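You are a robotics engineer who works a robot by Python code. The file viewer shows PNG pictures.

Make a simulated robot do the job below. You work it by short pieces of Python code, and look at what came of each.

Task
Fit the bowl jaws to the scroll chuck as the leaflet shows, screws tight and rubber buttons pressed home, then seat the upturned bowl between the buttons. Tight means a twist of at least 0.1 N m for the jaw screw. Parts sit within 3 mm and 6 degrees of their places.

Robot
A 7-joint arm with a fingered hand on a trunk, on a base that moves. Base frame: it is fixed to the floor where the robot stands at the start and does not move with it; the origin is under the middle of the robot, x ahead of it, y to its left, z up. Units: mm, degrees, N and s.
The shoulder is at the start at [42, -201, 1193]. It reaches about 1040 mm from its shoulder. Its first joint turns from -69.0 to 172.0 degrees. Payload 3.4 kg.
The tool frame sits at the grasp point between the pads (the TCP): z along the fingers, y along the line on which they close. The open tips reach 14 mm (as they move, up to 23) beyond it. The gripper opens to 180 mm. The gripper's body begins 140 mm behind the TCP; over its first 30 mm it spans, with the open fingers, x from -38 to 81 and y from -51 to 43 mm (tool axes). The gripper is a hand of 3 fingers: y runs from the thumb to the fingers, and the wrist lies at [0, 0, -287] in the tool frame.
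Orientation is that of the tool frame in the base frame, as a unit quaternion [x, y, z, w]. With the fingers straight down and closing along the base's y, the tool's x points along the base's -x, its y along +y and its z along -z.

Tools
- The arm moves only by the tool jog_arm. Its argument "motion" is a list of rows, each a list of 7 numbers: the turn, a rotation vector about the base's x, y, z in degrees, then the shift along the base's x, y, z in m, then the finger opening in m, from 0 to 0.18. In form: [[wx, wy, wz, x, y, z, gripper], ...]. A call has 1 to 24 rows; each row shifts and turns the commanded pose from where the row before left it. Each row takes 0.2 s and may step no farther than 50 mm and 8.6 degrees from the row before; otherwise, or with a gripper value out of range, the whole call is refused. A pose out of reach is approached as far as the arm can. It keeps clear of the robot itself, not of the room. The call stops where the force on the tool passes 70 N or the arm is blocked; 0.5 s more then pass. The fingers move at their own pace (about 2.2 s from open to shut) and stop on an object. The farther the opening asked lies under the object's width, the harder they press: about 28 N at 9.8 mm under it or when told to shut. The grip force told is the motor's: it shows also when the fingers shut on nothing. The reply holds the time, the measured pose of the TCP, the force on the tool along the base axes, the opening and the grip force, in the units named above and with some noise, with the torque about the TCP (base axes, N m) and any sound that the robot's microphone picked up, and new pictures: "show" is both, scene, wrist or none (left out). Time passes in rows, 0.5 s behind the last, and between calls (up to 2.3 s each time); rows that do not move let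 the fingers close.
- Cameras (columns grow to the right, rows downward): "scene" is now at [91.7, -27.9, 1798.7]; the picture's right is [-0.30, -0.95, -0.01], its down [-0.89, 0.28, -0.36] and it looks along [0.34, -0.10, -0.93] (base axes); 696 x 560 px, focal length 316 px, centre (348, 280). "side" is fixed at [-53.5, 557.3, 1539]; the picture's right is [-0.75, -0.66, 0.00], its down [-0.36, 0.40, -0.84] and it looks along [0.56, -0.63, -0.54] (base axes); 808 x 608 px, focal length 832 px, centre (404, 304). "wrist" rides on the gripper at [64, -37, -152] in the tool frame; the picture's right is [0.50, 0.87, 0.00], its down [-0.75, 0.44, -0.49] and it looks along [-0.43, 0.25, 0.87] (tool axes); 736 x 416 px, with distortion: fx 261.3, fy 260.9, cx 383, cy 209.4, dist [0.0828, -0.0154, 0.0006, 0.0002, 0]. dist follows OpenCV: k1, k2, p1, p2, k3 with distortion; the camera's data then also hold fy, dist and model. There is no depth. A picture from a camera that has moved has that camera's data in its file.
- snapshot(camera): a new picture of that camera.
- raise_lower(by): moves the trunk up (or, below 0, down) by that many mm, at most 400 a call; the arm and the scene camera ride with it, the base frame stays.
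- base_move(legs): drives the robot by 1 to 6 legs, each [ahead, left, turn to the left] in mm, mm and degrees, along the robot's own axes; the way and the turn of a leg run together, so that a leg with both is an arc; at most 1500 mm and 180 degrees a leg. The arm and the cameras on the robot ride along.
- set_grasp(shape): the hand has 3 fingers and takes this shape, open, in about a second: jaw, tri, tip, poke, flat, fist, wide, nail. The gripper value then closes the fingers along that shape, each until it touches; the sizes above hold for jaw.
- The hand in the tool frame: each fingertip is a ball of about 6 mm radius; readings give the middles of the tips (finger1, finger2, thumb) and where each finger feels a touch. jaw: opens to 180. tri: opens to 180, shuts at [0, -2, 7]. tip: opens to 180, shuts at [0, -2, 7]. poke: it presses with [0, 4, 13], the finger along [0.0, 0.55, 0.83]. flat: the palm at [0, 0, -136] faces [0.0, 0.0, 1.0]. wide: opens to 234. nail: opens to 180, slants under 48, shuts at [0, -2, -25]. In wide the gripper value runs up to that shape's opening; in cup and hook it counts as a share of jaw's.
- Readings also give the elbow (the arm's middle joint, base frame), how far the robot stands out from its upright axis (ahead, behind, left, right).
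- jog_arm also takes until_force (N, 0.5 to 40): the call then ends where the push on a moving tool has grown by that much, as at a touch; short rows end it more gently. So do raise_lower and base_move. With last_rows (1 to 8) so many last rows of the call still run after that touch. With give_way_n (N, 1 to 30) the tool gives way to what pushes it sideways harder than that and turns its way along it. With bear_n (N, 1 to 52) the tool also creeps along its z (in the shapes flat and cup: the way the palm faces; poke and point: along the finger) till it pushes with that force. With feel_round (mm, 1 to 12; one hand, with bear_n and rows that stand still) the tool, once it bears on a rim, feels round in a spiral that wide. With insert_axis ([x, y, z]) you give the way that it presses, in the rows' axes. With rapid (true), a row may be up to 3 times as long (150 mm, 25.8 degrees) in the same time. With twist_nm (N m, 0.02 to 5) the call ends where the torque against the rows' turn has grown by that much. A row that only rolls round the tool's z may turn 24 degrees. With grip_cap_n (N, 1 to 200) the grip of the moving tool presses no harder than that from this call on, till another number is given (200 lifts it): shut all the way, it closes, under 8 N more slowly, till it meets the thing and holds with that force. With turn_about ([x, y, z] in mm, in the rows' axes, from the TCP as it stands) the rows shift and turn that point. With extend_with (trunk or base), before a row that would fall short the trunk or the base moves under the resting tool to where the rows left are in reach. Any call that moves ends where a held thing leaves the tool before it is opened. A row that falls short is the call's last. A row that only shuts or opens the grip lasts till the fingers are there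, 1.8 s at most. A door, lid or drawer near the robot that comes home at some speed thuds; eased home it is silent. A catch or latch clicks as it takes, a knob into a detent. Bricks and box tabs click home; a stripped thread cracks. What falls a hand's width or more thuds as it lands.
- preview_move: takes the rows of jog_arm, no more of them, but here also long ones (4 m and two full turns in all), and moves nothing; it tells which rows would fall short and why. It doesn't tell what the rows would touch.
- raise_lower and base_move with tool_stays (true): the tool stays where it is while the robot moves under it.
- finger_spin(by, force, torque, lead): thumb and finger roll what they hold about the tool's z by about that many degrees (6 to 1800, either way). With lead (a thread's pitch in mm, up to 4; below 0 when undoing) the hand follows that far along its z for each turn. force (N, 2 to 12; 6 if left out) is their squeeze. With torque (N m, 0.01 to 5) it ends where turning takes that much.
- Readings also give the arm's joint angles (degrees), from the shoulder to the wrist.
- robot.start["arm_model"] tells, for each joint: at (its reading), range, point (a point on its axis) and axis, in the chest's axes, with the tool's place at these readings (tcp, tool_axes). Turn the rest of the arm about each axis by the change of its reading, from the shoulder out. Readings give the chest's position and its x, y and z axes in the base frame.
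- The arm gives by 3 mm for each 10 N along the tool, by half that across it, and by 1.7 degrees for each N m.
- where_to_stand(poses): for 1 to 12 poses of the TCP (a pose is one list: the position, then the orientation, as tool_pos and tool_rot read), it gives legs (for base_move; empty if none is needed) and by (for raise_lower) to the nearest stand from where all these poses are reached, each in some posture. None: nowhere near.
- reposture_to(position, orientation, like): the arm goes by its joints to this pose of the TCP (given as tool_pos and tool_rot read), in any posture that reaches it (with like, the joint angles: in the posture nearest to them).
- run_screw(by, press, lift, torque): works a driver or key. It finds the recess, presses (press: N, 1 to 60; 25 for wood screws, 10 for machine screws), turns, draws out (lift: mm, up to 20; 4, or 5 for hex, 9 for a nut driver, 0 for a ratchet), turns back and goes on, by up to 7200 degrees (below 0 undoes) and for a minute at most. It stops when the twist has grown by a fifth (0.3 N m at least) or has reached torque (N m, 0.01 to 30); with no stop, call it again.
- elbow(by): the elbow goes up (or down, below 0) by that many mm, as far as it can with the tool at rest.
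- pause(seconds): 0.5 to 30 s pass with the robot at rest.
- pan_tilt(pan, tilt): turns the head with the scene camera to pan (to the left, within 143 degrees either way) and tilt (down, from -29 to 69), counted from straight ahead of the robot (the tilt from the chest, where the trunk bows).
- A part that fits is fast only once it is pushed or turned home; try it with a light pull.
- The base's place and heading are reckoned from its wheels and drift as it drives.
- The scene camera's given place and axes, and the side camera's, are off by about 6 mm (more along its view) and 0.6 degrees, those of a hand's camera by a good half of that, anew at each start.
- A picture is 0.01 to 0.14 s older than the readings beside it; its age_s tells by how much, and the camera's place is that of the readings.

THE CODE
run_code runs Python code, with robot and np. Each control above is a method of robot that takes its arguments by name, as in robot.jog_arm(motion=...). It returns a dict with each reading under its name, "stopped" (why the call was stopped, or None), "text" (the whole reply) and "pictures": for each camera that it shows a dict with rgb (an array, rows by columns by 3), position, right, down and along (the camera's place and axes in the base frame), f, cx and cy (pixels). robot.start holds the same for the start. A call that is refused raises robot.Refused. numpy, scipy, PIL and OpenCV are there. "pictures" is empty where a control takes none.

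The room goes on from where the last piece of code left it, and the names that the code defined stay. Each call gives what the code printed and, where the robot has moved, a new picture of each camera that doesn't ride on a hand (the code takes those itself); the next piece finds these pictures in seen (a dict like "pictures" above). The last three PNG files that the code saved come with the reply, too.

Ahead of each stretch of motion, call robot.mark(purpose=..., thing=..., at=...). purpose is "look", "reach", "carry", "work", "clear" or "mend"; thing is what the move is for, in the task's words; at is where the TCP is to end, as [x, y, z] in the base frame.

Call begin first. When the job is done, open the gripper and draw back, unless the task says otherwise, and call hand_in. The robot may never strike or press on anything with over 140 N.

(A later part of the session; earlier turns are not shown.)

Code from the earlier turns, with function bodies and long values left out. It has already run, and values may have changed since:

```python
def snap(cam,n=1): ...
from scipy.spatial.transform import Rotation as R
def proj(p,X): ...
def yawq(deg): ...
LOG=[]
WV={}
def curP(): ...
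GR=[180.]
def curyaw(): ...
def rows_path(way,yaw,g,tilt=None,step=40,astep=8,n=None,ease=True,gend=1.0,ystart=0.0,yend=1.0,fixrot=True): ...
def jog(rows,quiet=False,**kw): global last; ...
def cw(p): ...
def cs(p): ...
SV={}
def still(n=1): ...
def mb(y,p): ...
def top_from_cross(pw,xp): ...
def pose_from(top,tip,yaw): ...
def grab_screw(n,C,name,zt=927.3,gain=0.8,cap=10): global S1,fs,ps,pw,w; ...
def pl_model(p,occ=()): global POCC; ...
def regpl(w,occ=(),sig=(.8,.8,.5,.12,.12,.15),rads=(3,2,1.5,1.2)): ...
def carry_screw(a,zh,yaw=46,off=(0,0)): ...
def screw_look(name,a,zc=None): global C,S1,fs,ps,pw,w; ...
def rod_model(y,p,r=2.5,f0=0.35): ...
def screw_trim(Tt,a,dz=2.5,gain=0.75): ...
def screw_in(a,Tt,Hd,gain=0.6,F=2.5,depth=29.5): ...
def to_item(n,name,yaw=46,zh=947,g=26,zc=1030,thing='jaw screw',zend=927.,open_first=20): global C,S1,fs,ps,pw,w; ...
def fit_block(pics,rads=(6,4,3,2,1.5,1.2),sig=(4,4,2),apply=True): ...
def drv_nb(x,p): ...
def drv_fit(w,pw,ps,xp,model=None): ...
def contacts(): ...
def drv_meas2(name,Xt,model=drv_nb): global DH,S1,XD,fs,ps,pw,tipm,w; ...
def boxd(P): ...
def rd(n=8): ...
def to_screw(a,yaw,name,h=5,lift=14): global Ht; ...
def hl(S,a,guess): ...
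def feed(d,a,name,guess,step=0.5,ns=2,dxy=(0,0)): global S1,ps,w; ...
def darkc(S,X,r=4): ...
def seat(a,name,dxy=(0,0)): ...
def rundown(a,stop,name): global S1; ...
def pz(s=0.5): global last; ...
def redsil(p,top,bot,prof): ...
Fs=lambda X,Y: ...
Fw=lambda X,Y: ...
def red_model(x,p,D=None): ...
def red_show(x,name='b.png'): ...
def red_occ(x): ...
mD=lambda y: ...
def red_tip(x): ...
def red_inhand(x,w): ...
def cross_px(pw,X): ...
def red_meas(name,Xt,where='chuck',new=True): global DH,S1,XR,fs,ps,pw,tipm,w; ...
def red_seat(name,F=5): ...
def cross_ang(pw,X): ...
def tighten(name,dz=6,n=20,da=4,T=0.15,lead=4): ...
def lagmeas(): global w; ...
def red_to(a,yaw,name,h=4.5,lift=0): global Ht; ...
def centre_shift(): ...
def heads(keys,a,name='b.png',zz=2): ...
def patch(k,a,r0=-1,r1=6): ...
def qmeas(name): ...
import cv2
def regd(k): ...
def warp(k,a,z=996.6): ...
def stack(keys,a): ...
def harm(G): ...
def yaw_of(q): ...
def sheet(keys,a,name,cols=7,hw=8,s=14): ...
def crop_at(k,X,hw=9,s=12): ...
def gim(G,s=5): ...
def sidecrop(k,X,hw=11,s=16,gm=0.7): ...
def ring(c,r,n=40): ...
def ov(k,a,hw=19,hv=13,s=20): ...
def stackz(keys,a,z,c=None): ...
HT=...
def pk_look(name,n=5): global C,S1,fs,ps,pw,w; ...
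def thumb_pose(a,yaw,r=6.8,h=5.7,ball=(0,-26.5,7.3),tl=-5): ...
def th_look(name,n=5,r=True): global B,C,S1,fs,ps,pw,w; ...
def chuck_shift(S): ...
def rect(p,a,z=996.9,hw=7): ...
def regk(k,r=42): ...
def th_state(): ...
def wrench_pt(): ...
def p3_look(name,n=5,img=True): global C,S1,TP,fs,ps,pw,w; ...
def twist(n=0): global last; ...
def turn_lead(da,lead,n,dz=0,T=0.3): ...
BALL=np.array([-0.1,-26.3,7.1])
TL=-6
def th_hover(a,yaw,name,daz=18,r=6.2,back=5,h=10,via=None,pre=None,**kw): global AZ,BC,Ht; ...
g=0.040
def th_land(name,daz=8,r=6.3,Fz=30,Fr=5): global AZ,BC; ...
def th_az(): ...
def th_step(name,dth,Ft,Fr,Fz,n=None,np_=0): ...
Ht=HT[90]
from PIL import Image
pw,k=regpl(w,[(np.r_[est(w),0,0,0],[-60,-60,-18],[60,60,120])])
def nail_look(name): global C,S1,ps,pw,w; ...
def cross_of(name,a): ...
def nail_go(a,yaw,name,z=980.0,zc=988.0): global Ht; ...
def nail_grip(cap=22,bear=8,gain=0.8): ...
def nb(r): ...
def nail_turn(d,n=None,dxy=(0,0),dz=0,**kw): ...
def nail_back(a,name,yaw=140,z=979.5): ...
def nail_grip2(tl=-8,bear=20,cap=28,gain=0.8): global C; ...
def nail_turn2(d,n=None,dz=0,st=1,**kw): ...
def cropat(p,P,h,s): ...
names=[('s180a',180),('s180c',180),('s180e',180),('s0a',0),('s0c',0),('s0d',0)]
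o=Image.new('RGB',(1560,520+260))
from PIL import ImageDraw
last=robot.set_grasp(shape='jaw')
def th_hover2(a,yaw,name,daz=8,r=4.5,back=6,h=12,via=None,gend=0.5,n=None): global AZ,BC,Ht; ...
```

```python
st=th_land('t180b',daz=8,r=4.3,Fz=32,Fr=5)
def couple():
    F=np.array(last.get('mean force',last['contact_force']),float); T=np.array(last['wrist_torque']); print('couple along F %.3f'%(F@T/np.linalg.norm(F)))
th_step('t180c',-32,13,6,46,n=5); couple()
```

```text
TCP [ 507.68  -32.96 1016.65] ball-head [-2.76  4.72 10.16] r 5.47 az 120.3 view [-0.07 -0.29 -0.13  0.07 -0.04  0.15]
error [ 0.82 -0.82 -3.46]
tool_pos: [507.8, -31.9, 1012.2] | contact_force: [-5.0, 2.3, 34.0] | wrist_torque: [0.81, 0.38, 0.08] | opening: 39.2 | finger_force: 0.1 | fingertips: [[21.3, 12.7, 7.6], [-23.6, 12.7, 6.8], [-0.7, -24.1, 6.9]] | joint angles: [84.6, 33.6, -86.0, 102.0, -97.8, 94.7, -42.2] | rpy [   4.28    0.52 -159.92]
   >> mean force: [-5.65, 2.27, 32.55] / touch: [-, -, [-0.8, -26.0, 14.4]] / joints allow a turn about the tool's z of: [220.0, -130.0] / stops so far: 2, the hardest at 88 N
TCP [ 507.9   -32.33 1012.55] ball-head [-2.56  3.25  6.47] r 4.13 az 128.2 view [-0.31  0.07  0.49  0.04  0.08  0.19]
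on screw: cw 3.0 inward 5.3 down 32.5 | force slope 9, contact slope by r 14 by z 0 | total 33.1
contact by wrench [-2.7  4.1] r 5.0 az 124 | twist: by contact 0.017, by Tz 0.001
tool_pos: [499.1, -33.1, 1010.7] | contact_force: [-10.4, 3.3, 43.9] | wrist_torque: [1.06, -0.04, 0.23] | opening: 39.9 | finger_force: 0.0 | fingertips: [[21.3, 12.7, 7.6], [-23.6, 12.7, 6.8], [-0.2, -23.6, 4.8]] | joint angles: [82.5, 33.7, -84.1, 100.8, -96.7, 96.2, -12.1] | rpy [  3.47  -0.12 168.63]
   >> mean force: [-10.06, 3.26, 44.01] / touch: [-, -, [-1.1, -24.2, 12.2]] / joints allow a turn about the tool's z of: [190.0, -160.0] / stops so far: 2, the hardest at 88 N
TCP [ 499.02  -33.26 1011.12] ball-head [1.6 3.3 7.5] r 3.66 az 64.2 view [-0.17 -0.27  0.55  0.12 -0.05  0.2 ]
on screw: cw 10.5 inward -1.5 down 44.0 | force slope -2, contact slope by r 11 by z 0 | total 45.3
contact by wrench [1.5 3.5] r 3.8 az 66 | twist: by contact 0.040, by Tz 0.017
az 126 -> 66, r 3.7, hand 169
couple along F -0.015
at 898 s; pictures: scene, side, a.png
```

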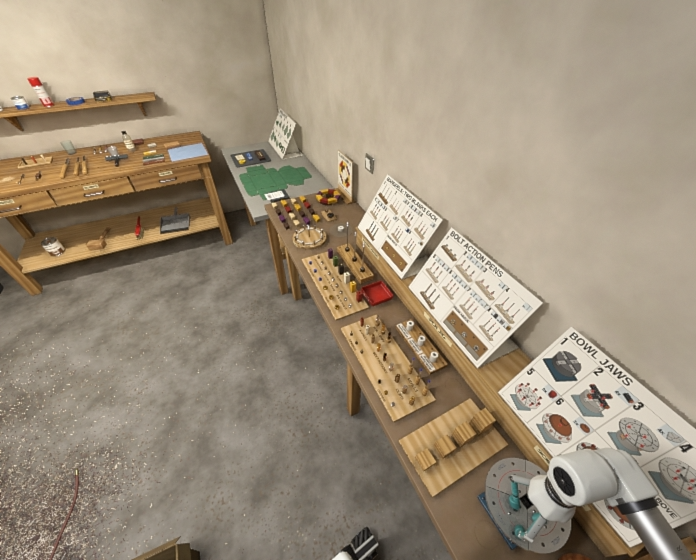

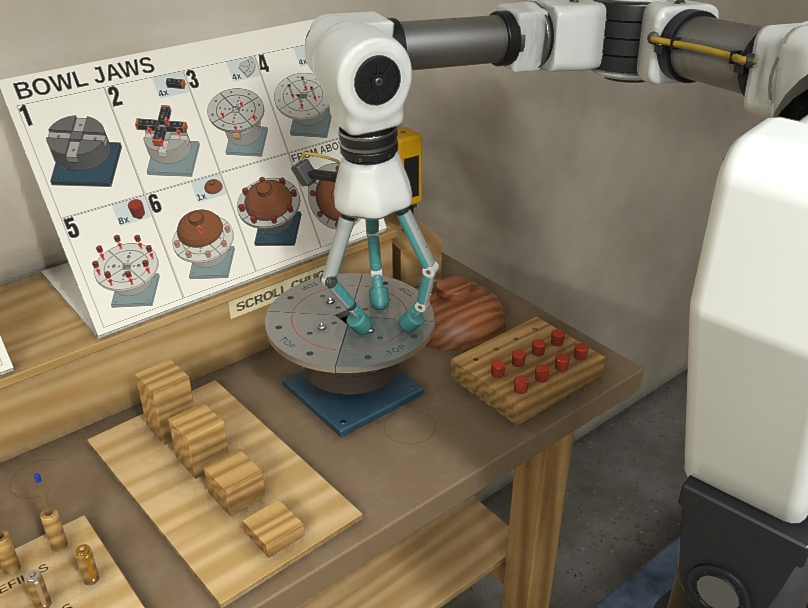

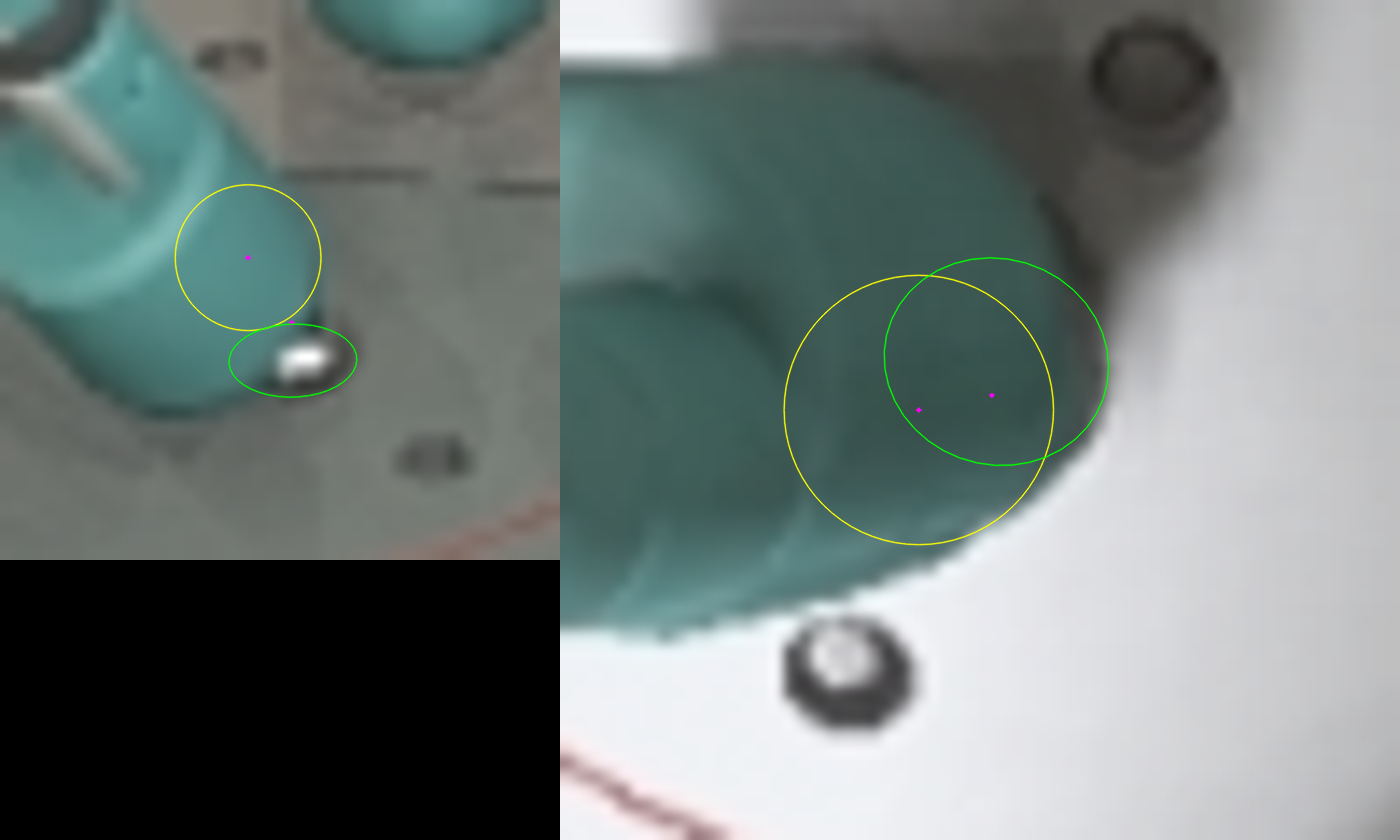

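```python
th_step('t180d',-40,14,5,46,n=6); couple()
```

```text
tool_pos: [487.1, -31.0, 1009.9] | contact_force: [-3.4, 11.1, 45.3] | wrist_torque: [0.98, -0.8, 0.27] | opening: 40.6 | finger_force: 0.1 | fingertips: [[21.3, 12.7, 7.6], [-23.6, 12.7, 6.8], [0.0, -24.9, 6.2]] | joint angles: [80.1, 35.4, -81.2, 102.5, -95.8, 96.6, 27.6] | rpy [  2.6   -0.66 128.8 ]
   >> mean force: [-3.51, 10.42, 46.1] / touch: [-, -, [-1.9, -25.8, 13.5]] / joints allow a turn about the tool's z of: [150.0, -200.0] / stops so far: 2, the hardest at 88 N
TCP [ 487.29  -30.75 1010.74] ball-head [ 4.6  -1.58  6.01] r 4.87 az -18.9 view [ 0.13  0.32  0.24  0.05 -0.03  0.25]
on screw: cw 8.7 inward -6.7 down 46.1 | force slope -8, contact slope by r 19 by z 12 | total 47.4
contact by wrench [4.2 1.1] r 4.4 az 15 | twist: by contact 0.048, by Tz 0.051
az 66 -> -3, r 4.4, hand 129
couple along F 0.014
at 900 s; pictures: scene, side, a.png
```

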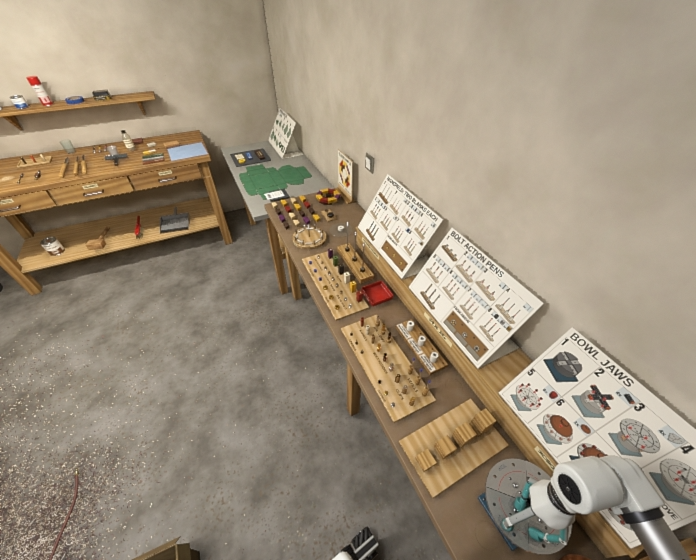

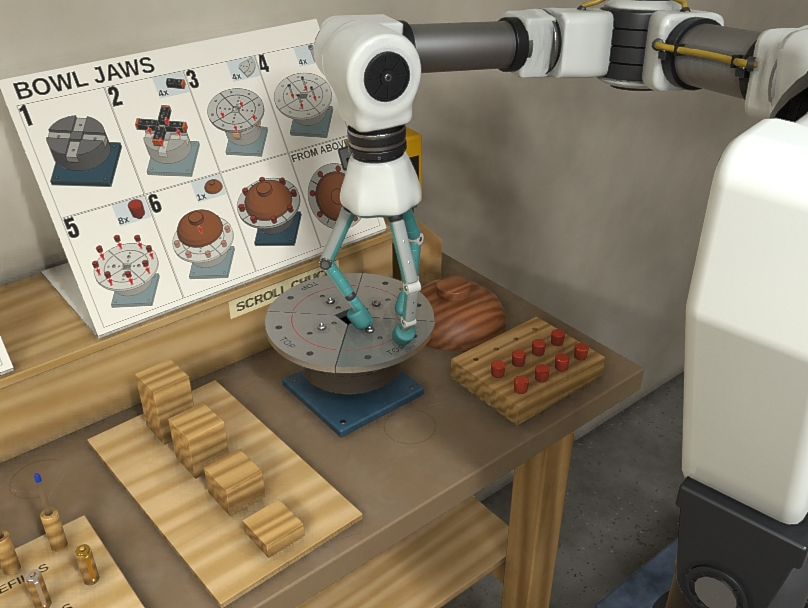

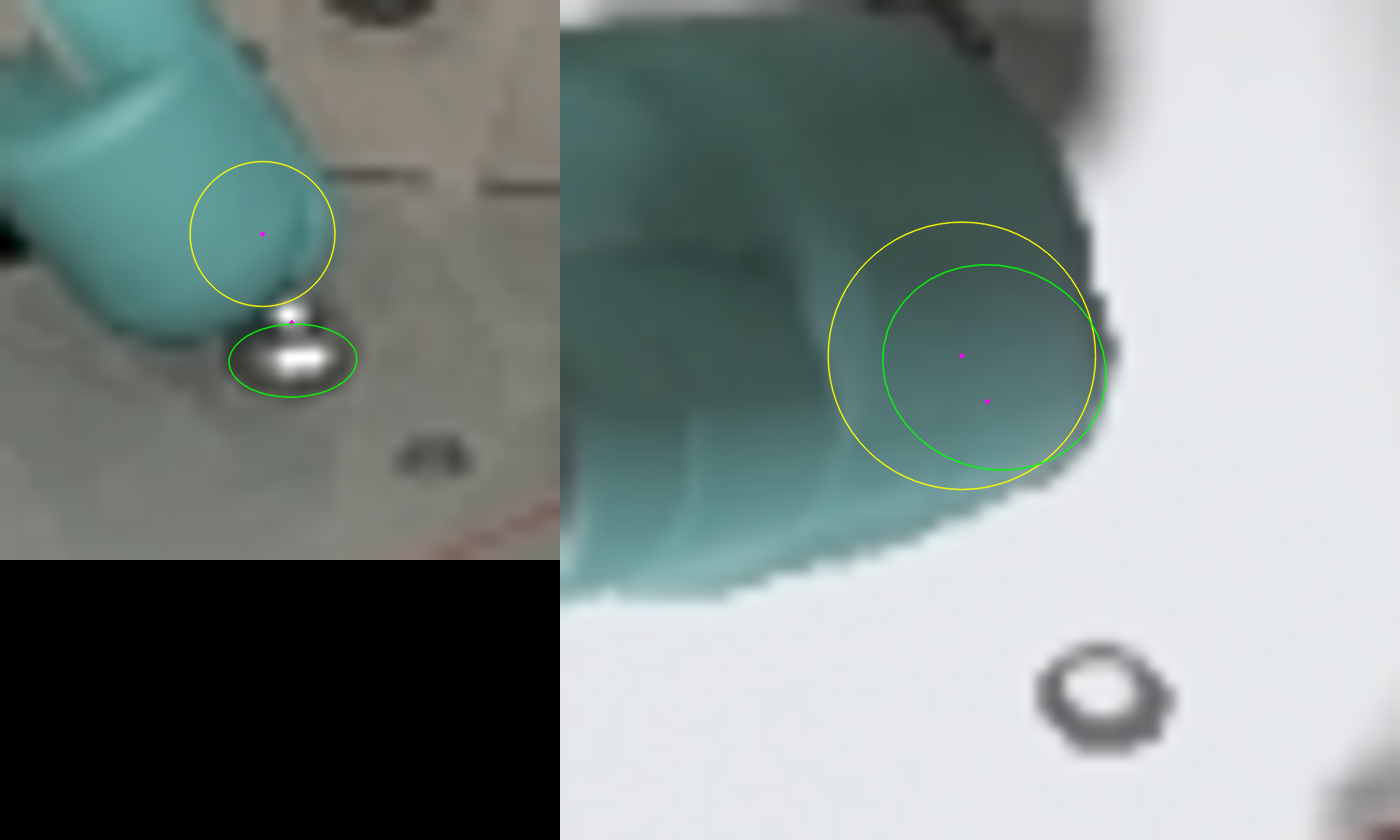

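```python
def th_off(a,name,back=8,up=7):
    F=np.array(last.get('mean force',last['contact_force']),float); d=F/np.array([1.5,1.4,1.9])
    ey=np.array([np.cos(np.radians(curyaw()+270)),np.sin(np.radians(curyaw()+270)),0]); want=Ht+ey*(back+3); sh=want-B; sh[2]=0
    robot.mark(purpose='clear',thing='jaw screw',at=[float(v) for v in curP()+sh+[0,0,up]])
    rows=[[0,0,0,*map(float,d*np.array([1.15,1.15,1.0])/4000),g]]*3+[[0,0,0,*map(float,d*np.array([0.55,0.55,1.0])/4000),g]]+[[0,0,0,sh[0]*.2/1000,sh[1]*.2/1000,up*.7/1000,g],[0,0,0,sh[0]*.8/1000,sh[1]*.8/1000,up*.3/1000,g]]+still(1)
    jog(rows,quiet=True); th_look(name,n=8); G=rect(pw,a); print('cross',harm(G)); return G
G=th_off(180,'t180e')
```

```text
TCP [ 488.12  -26.12 1019.42] ball-head [ 7.31  3.63 12.  ] r 8.16 az 26.4 view [ 0.46 -0.23 -0.11  0.06 -0.08  0.26]
cross (np.float64(20.8), np.float64(0.034))
at 901 s; pictures: scene, side, a.png
```

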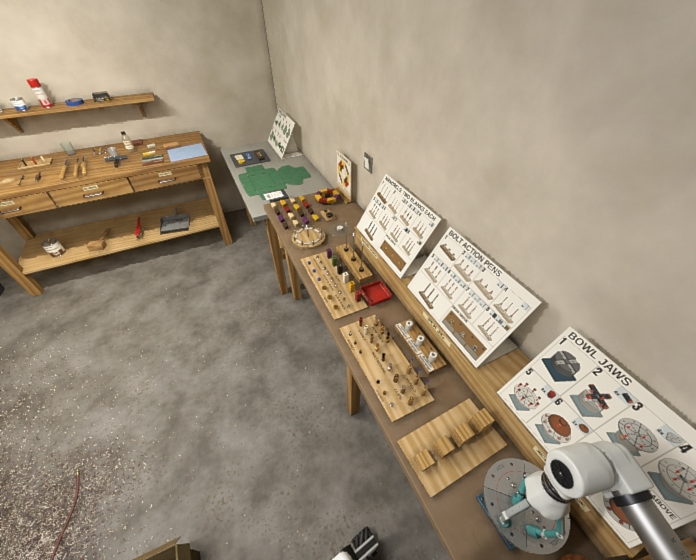

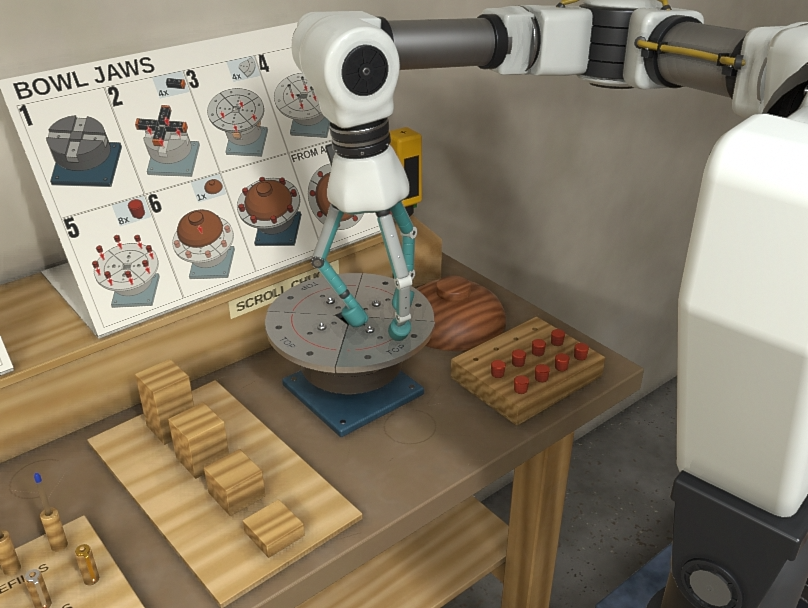

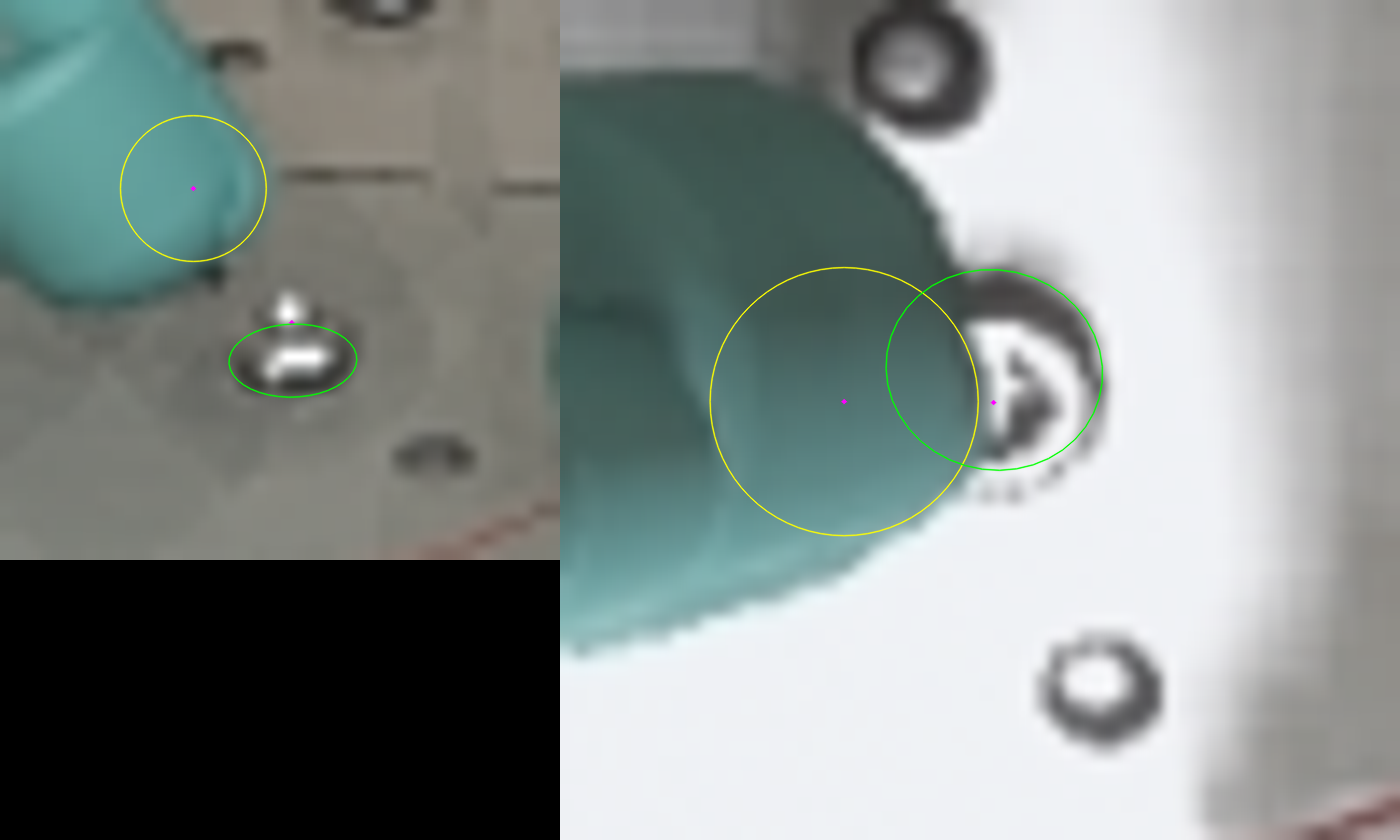

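```python
tiles=[]
for nm,a in [('n180a',180),('n180d',180),('n180g',180),('t180a',180),('t180e',180),('t180e',90),('t180e',0),('t180e',270)]:
    G=cross_of(nm,a); G=G/np.percentile(G,97); t=cv2.resize(np.clip(G*250,0,255).astype(np.uint8),(380,380),interpolation=cv2.INTER_CUBIC)
    t[190,::8]=0; t[::8,190]=0; tiles.append(t)
Image.fromarray(np.vstack([np.hstack(tiles[:4]),np.hstack(tiles[4:8])])).save('a.png')
```

```text
n180a 180 (np.float64(27.6), np.float64(0.047))
n180d 180 (np.float64(-10.0), np.float64(0.018))
n180g 180 (np.float64(-7.2), np.float64(0.035))
t180a 180 (np.float64(-21.7), np.float64(0.06))
t180e 180 (np.float64(19.9), np.float64(0.034))
t180e 90 (np.float64(-7.4), np.float64(0.039))
t180e 0 (np.float64(-2.4), np.float64(0.073))
t180e 270 (np.float64(-41.7), np.float64(0.052))
at 901 s; pictures: a.png
```

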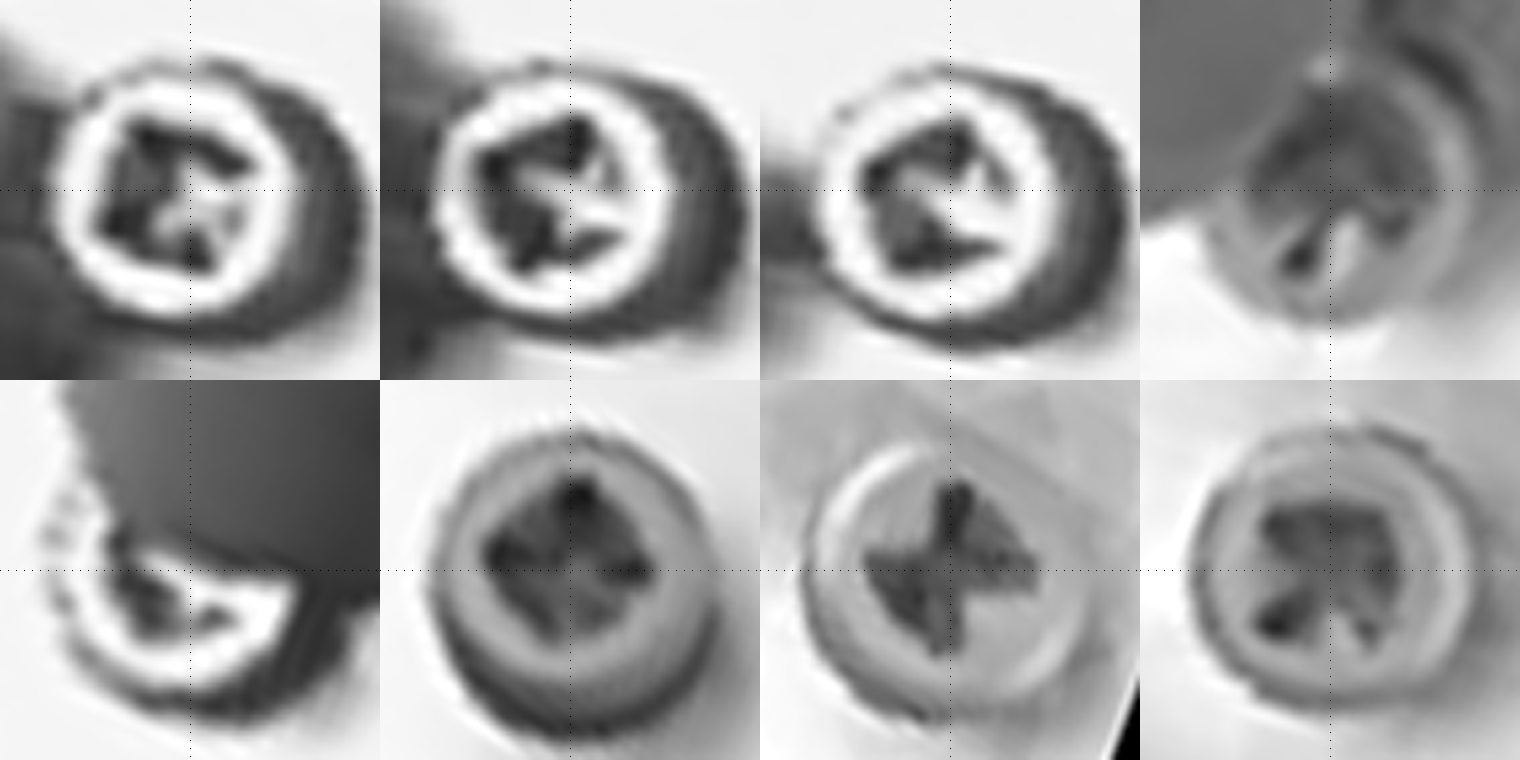

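```python
SV['now2']=snap('side',30)
seq=['ret1','red3','r270a','r180a','r90a','r0a','rb2','k1','m1','m9','m17','n10','n15','n21','s90h2','s90h3','nail1','nail5','n180a','n180d','n180g','t180a','t180e','now2']
ps=cs(SV['now2'])
o=Image.new('RGB',(12*130,8*130))
for j,a in enumerate([180,90,0,270]):
    c=proj(ps,np.array([HT[a]-[0,0,1.5]]))[0]
    for i,n in enumerate(seq):
        im=Image.fromarray(np.clip(SV[n]['rgb'],0,255).astype(np.uint8)).transform((130,130),Image.EXTENT,(c[0]-9,c[1]-9,c[0]+9,c[1]+9),Image.BICUBIC)
        d=ImageDraw.Draw(im); d.text((2,2),'%s %d'%(n,a),fill=(255,255,0)); d.line([(0,65),(12,65)],fill=(255,0,0)); d.line([(118,65),(130,65)],fill=(255,0,0))
        o.paste(im,(130*(i%12),130*(2*j+i//12)))
o.save('a.png')
```

```text
at 901 s; pictures: a.png
```

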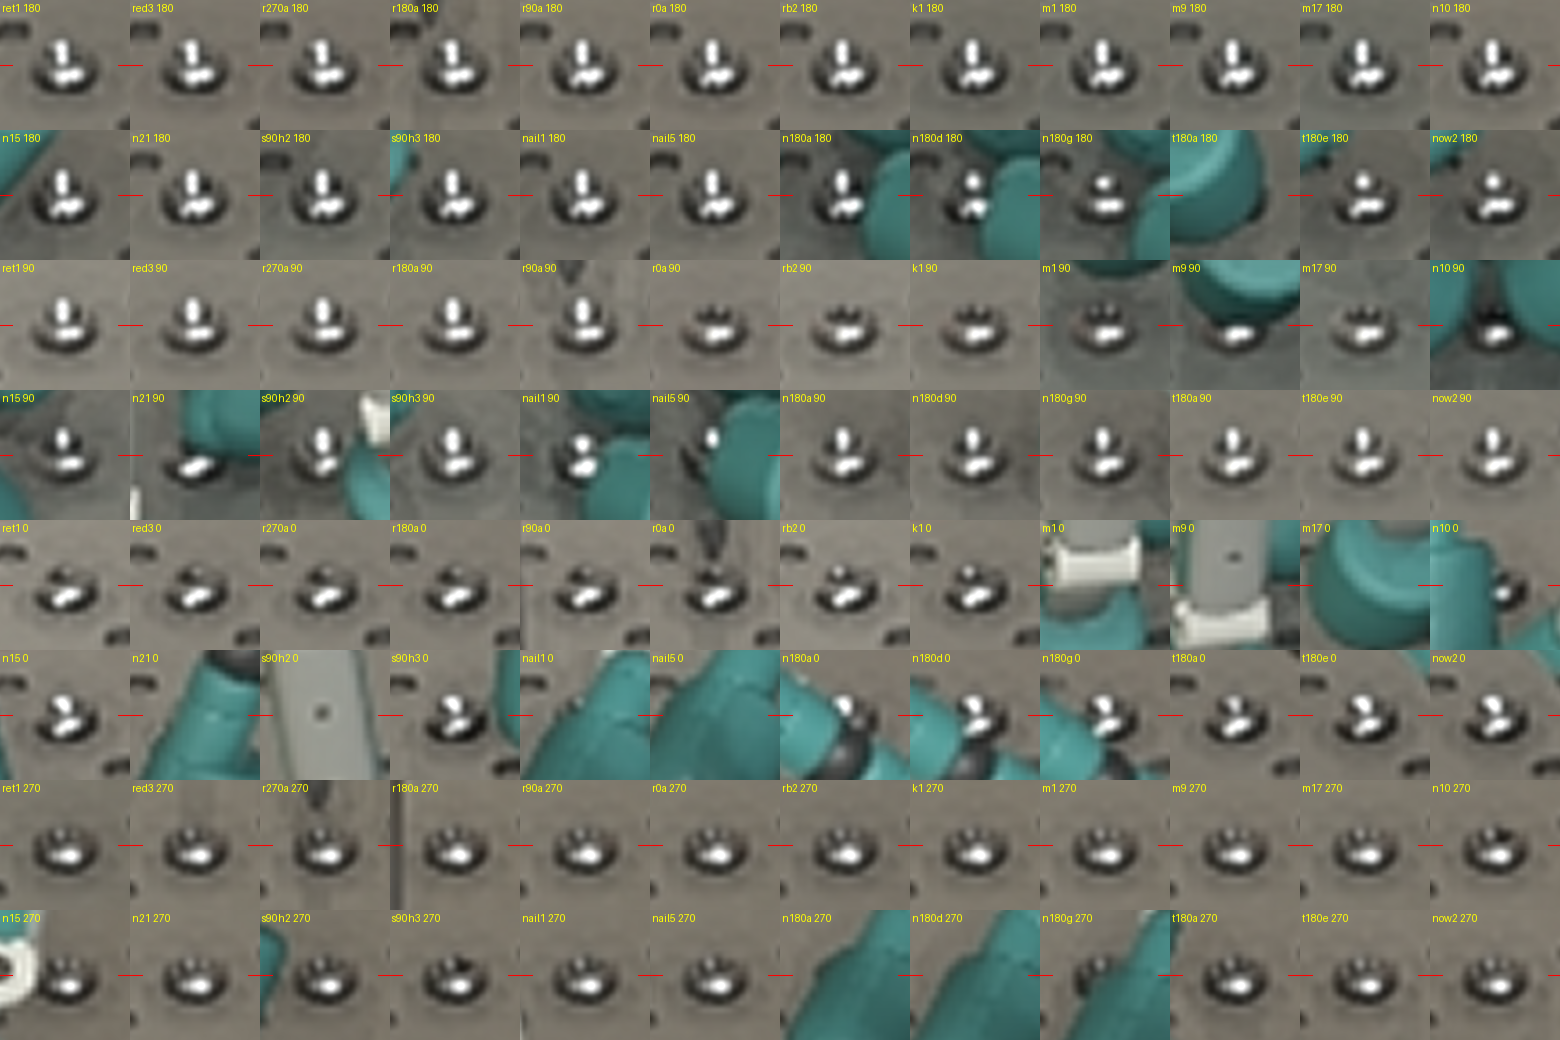

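```python
def patch_(n,a,h=8,s=10):
    c=proj(ps,np.array([HT[a]-[0,0,1.5]]))[0]; u=np.arange(-h*s,h*s)/s
    X,Y=np.meshgrid(c[0]+u-0.5,c[1]+u-0.5)
    return cv2.remap(SV[n]['rgb'].astype(np.float32).mean(2),X.astype(np.float32),Y.astype(np.float32),cv2.INTER_CUBIC),u
for a,L in [(180,['ret1','r270a','r90a','rb2','m9','n10','n21','s90h3','nail5','n180g','t180e','now2']),(90,['ret1','r270a','r0a','rb2','m17','n15','s90h3','n180a','n180g','t180a','now2']),(0,['ret1','r270a','rb2','k1','n15','s90h3','t180a','now2']),(270,['ret1','r90a','m9','n21','nail5','now2'])]:
    print('screw',a)
    for n in L:
        P,u=patch_(n,a); bg=np.median(np.r_[P[-12:,50:110].ravel()]); P=P/bg
        hl=np.clip(P-1.35,0,None)*(u[:,None]>-0.3)*(u[:,None]<3.2)*(abs(u[None])<4); yh=(hl.sum(1)@u)/hl.sum()
        prof=P[:,55:105].mean(1); m=(u>2.2)&(u<6.5); i0=np.argmin(np.where(m,prof,9)); lo=prof[i0]; half=(lo+np.median(prof[u>6]))/2
        j=i0+np.argmax(prof[i0:]>half); ye=u[j-1]+(half-prof[j-1])/(prof[j]-prof[j-1])*0.1
        side=np.clip(0.85-P,0,None)*(abs(u[None])>3.2)*(abs(u[None])<5.5)*(abs(u[:,None]-0.7)<3.3); ys=(side.sum(1)@u)/side.sum()
        print('   %-6s highlight %.2f  bottom edge %.2f  sides %.2f'%(n,yh,ye,ys))
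```

```text
screw 180
   ret1   highlight 1.43  bottom edge 4.05  sides 1.46
   r270a  highlight 1.43  bottom edge 4.06  sides 1.51
   r90a   highlight 1.48  bottom edge 4.15  sides 1.43
   rb2    highlight 1.48  bottom edge 4.15  sides 1.42
   m9     highlight 1.48  bottom edge 4.15  sides 1.31
   n10    highlight 1.47  bottom edge 4.14  sides 1.44
   n21    highlight 1.48  bottom edge 4.14  sides 1.38
   s90h3  highlight 1.51  bottom edge 4.18  sides 1.52
   nail5  highlight 1.51  bottom edge 4.19  sides 1.44
   n180g  highlight 1.44  bottom edge 4.21  sides 1.35
   t180e  highlight 1.47  bottom edge 4.08  sides 1.54
   now2   highlight 1.47  bottom edge 4.08  sides 1.54
screw 90
   ret1   highlight 1.13  bottom edge 3.96  sides 1.42
   r270a  highlight 1.14  bottom edge 3.97  sides 1.45
   r0a    highlight 1.18  bottom edge 4.05  sides 1.49
   rb2    highlight 1.15  bottom edge 4.03  sides 1.39
   m17    highlight 1.23  bottom edge 4.09  sides 1.15
   n15    highlight 1.15  bottom edge 4.12  sides 0.89
   s90h3  highlight 1.32  bottom edge 4.07  sides 1.29
   n180a  highlight 1.36  bottom edge 4.08  sides 1.19
   n180g  highlight 1.35  bottom edge 4.15  sides 1.20
   t180a  highlight 1.35  bottom edge 4.17  sides 1.40
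   now2   highlight 1.35  bottom edge 4.16  sides 1.46
screw 0
   ret1   highlight 1.51  bottom edge 3.96  sides 1.41
   r270a  highlight 1.53  bottom edge 3.98  sides 1.36
   rb2    highlight 1.51  bottom edge 3.96  sides 1.33
   k1     highlight 1.53  bottom edge 3.98  sides 1.28
   n15    highlight 1.47  bottom edge 3.98  sides 1.39
   s90h3  highlight 1.33  bottom edge 3.91  sides 1.23
   t180a  highlight 1.49  bottom edge 3.97  sides 1.31
   now2   highlight 1.36  bottom edge 3.95  sides 1.40
screw 270
   ret1   highlight 1.49  bottom edge 4.18  sides 1.08
   r90a   highlight 1.39  bottom edge 4.17  sides 1.26
   m9     highlight 1.47  bottom edge 4.15  sides 1.17
   n21    highlight 1.48  bottom edge 4.15  sides 1.12
   nail5  highlight 1.48  bottom edge 4.15  sides 1.26
   now2   highlight 1.51  bottom edge 4.15  sides 1.21
at 901 s; pictures: none, as the robot has not moved
```

```python
st=th_land('t180f',daz=14,r=4.4,Fz=36,Fr=6)
th_step('t180g',-16,19,9,55,n=6); couple(); twist(2)
```

```text
TCP [ 485.08  -26.   1016.59] ball-head [4.3  3.71 9.18] r 5.68 az 40.8 view [-0.46 -0.33  0.43  0.13 -0.06  0.18]
error [-0.58  0.05 -3.48]
tool_pos: [483.9, -24.8, 1011.8] | contact_force: [4.1, 1.5, 36.9] | wrist_torque: [0.54, -0.75, -0.04] | opening: 37.8 | finger_force: 0.1 | fingertips: [[21.3, 12.7, 7.6], [-23.6, 12.7, 6.8], [-0.1, -23.7, 6.5]] | joint angles: [80.4, 33.2, -81.5, 101.9, -95.9, 98.0, 30.1] | rpy [  3.79   0.07 127.9 ]
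   >> mean force: [4.61, 1.65, 34.57] / touch: [-, -, [-0.2, -24.7, 13.2]] / joints allow a turn about the tool's z of: [140.0, -200.0] / stops so far: 2, the hardest at 88 N
TCP [ 485.02  -24.25 1011.28] ball-head [1.48 3.79 5.83] r 4.06 az 68.6 view [ 0.51  0.7  -0.33 -0.02  0.01  0.18]
on screw: cw -3.7 inward 3.2 down 34.6 | force slope 5, contact slope by r 14 by z 17 | total 34.9
contact by wrench [1.9 3.5] r 4.0 az 61 | twist: by contact -0.013, by Tz -0.022
tool_pos: [489.2, -26.5, 1006.6] | contact_force: [-3.7, 12.0, 45.8] | wrist_torque: [0.6, -0.89, 0.32] | opening: 40.4 | finger_force: 0.0 | fingertips: [[21.3, 12.7, 7.6], [-23.6, 12.7, 6.8], [0.8, -23.9, 6.7]] | joint angles: [79.6, 34.9, -81.3, 101.1, -95.3, 95.9, 42.7] | rpy [  3.31  -0.83 112.66]
   >> mean force: [-4.16, 14.08, 48.94] / touch: [[23.9, 10.0, 14.4], -, [0.3, -25.8, 12.1]] / joints allow a turn about the tool's z of: [130.0, -210.0] / stops so far: 2, the hardest at 88 N
TCP [ 489.58  -26.27 1006.66] ball-head [ 9.71 -4.16  1.18] r 10.56 az -23.2 view [ 0.39  0.52 -0.14  0.07  0.05  0.11]
on screw: cw 11.3 inward -9.4 down 48.9 | force slope -11, contact slope by r 77 by z 65 | total 51.1
contact by wrench [ 8.  -2.1] r 8.3 az -15 | twist: by contact 0.104, by Tz 0.127
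az 65 -> -19, r 9.4, hand 113
couple along F 0.012
F [-3.7 12.4 47.2] Tz [0.32, 0.31, 0.3] twist about the screw 0.113
at 908 s; pictures: scene, side, a.png
```

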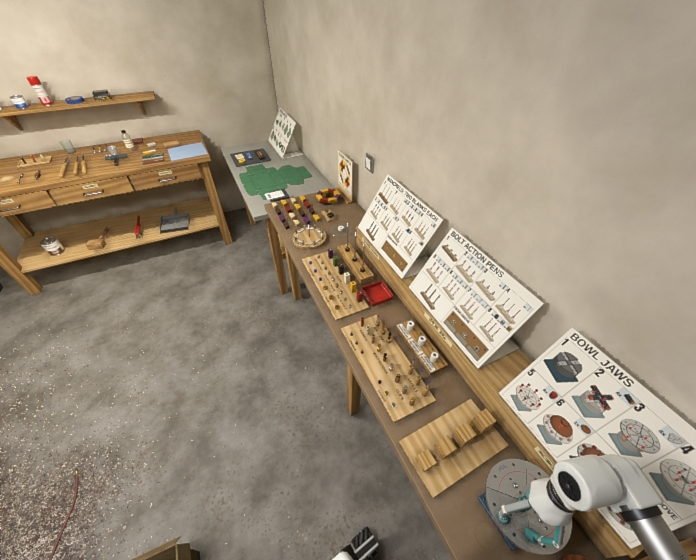

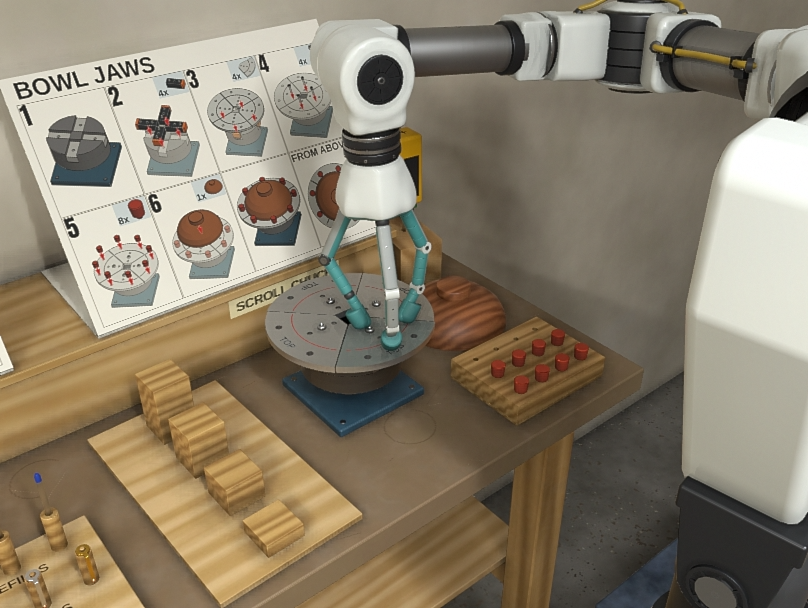

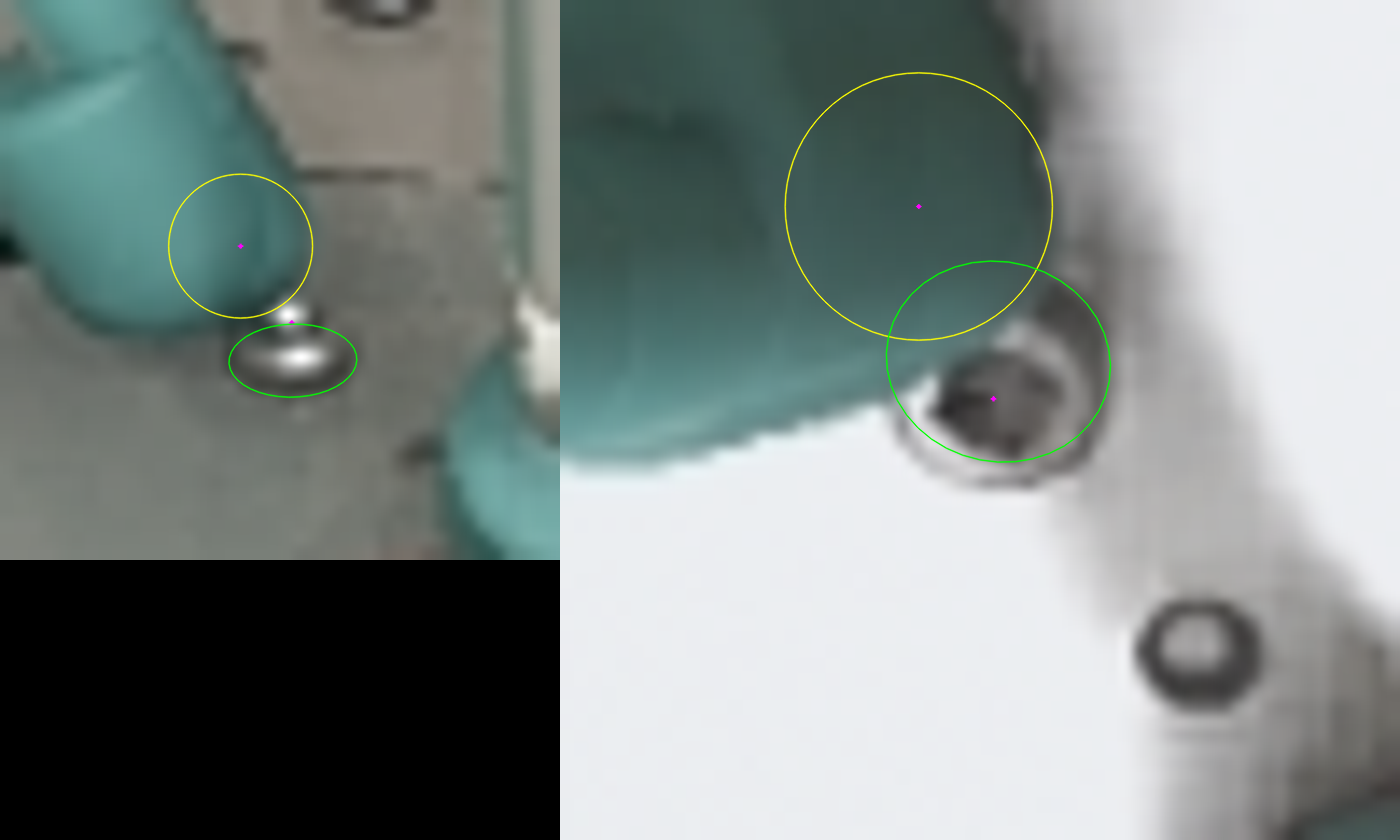

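```python
G=th_off(180,'t180h',back=10,up=10)
tiles=[]
for nm,a in [('n180g',180),('t180e',180),('t180g',180),('t180h',180)]:
    G=cross_of(nm,a); G=G/np.percentile(G,97); t=cv2.resize(np.clip(G*250,0,255).astype(np.uint8),(380,380),interpolation=cv2.INTER_CUBIC)
    t[190,::8]=0; t[::8,190]=0; tiles.append(t)
Image.fromarray(np.hstack(tiles[:4])).save('b.png')
```

```text
TCP [ 489.18  -20.17 1017.13] ball-head [11.7   3.64  9.36] r 12.26 az 17.3 view [-0.29  0.38  0.33  0.22  0.11  0.24]
cross (np.float64(-25.4), np.float64(0.022))
n180g 180 (np.float64(-7.2), np.float64(0.035))
t180e 180 (np.float64(19.9), np.float64(0.034))
t180g 180 (np.float64(-13.8), np.float64(0.036))
t180h 180 (np.float64(-24.5), np.float64(0.017))
at 909 s; pictures: scene, side, a.png, b.png
```

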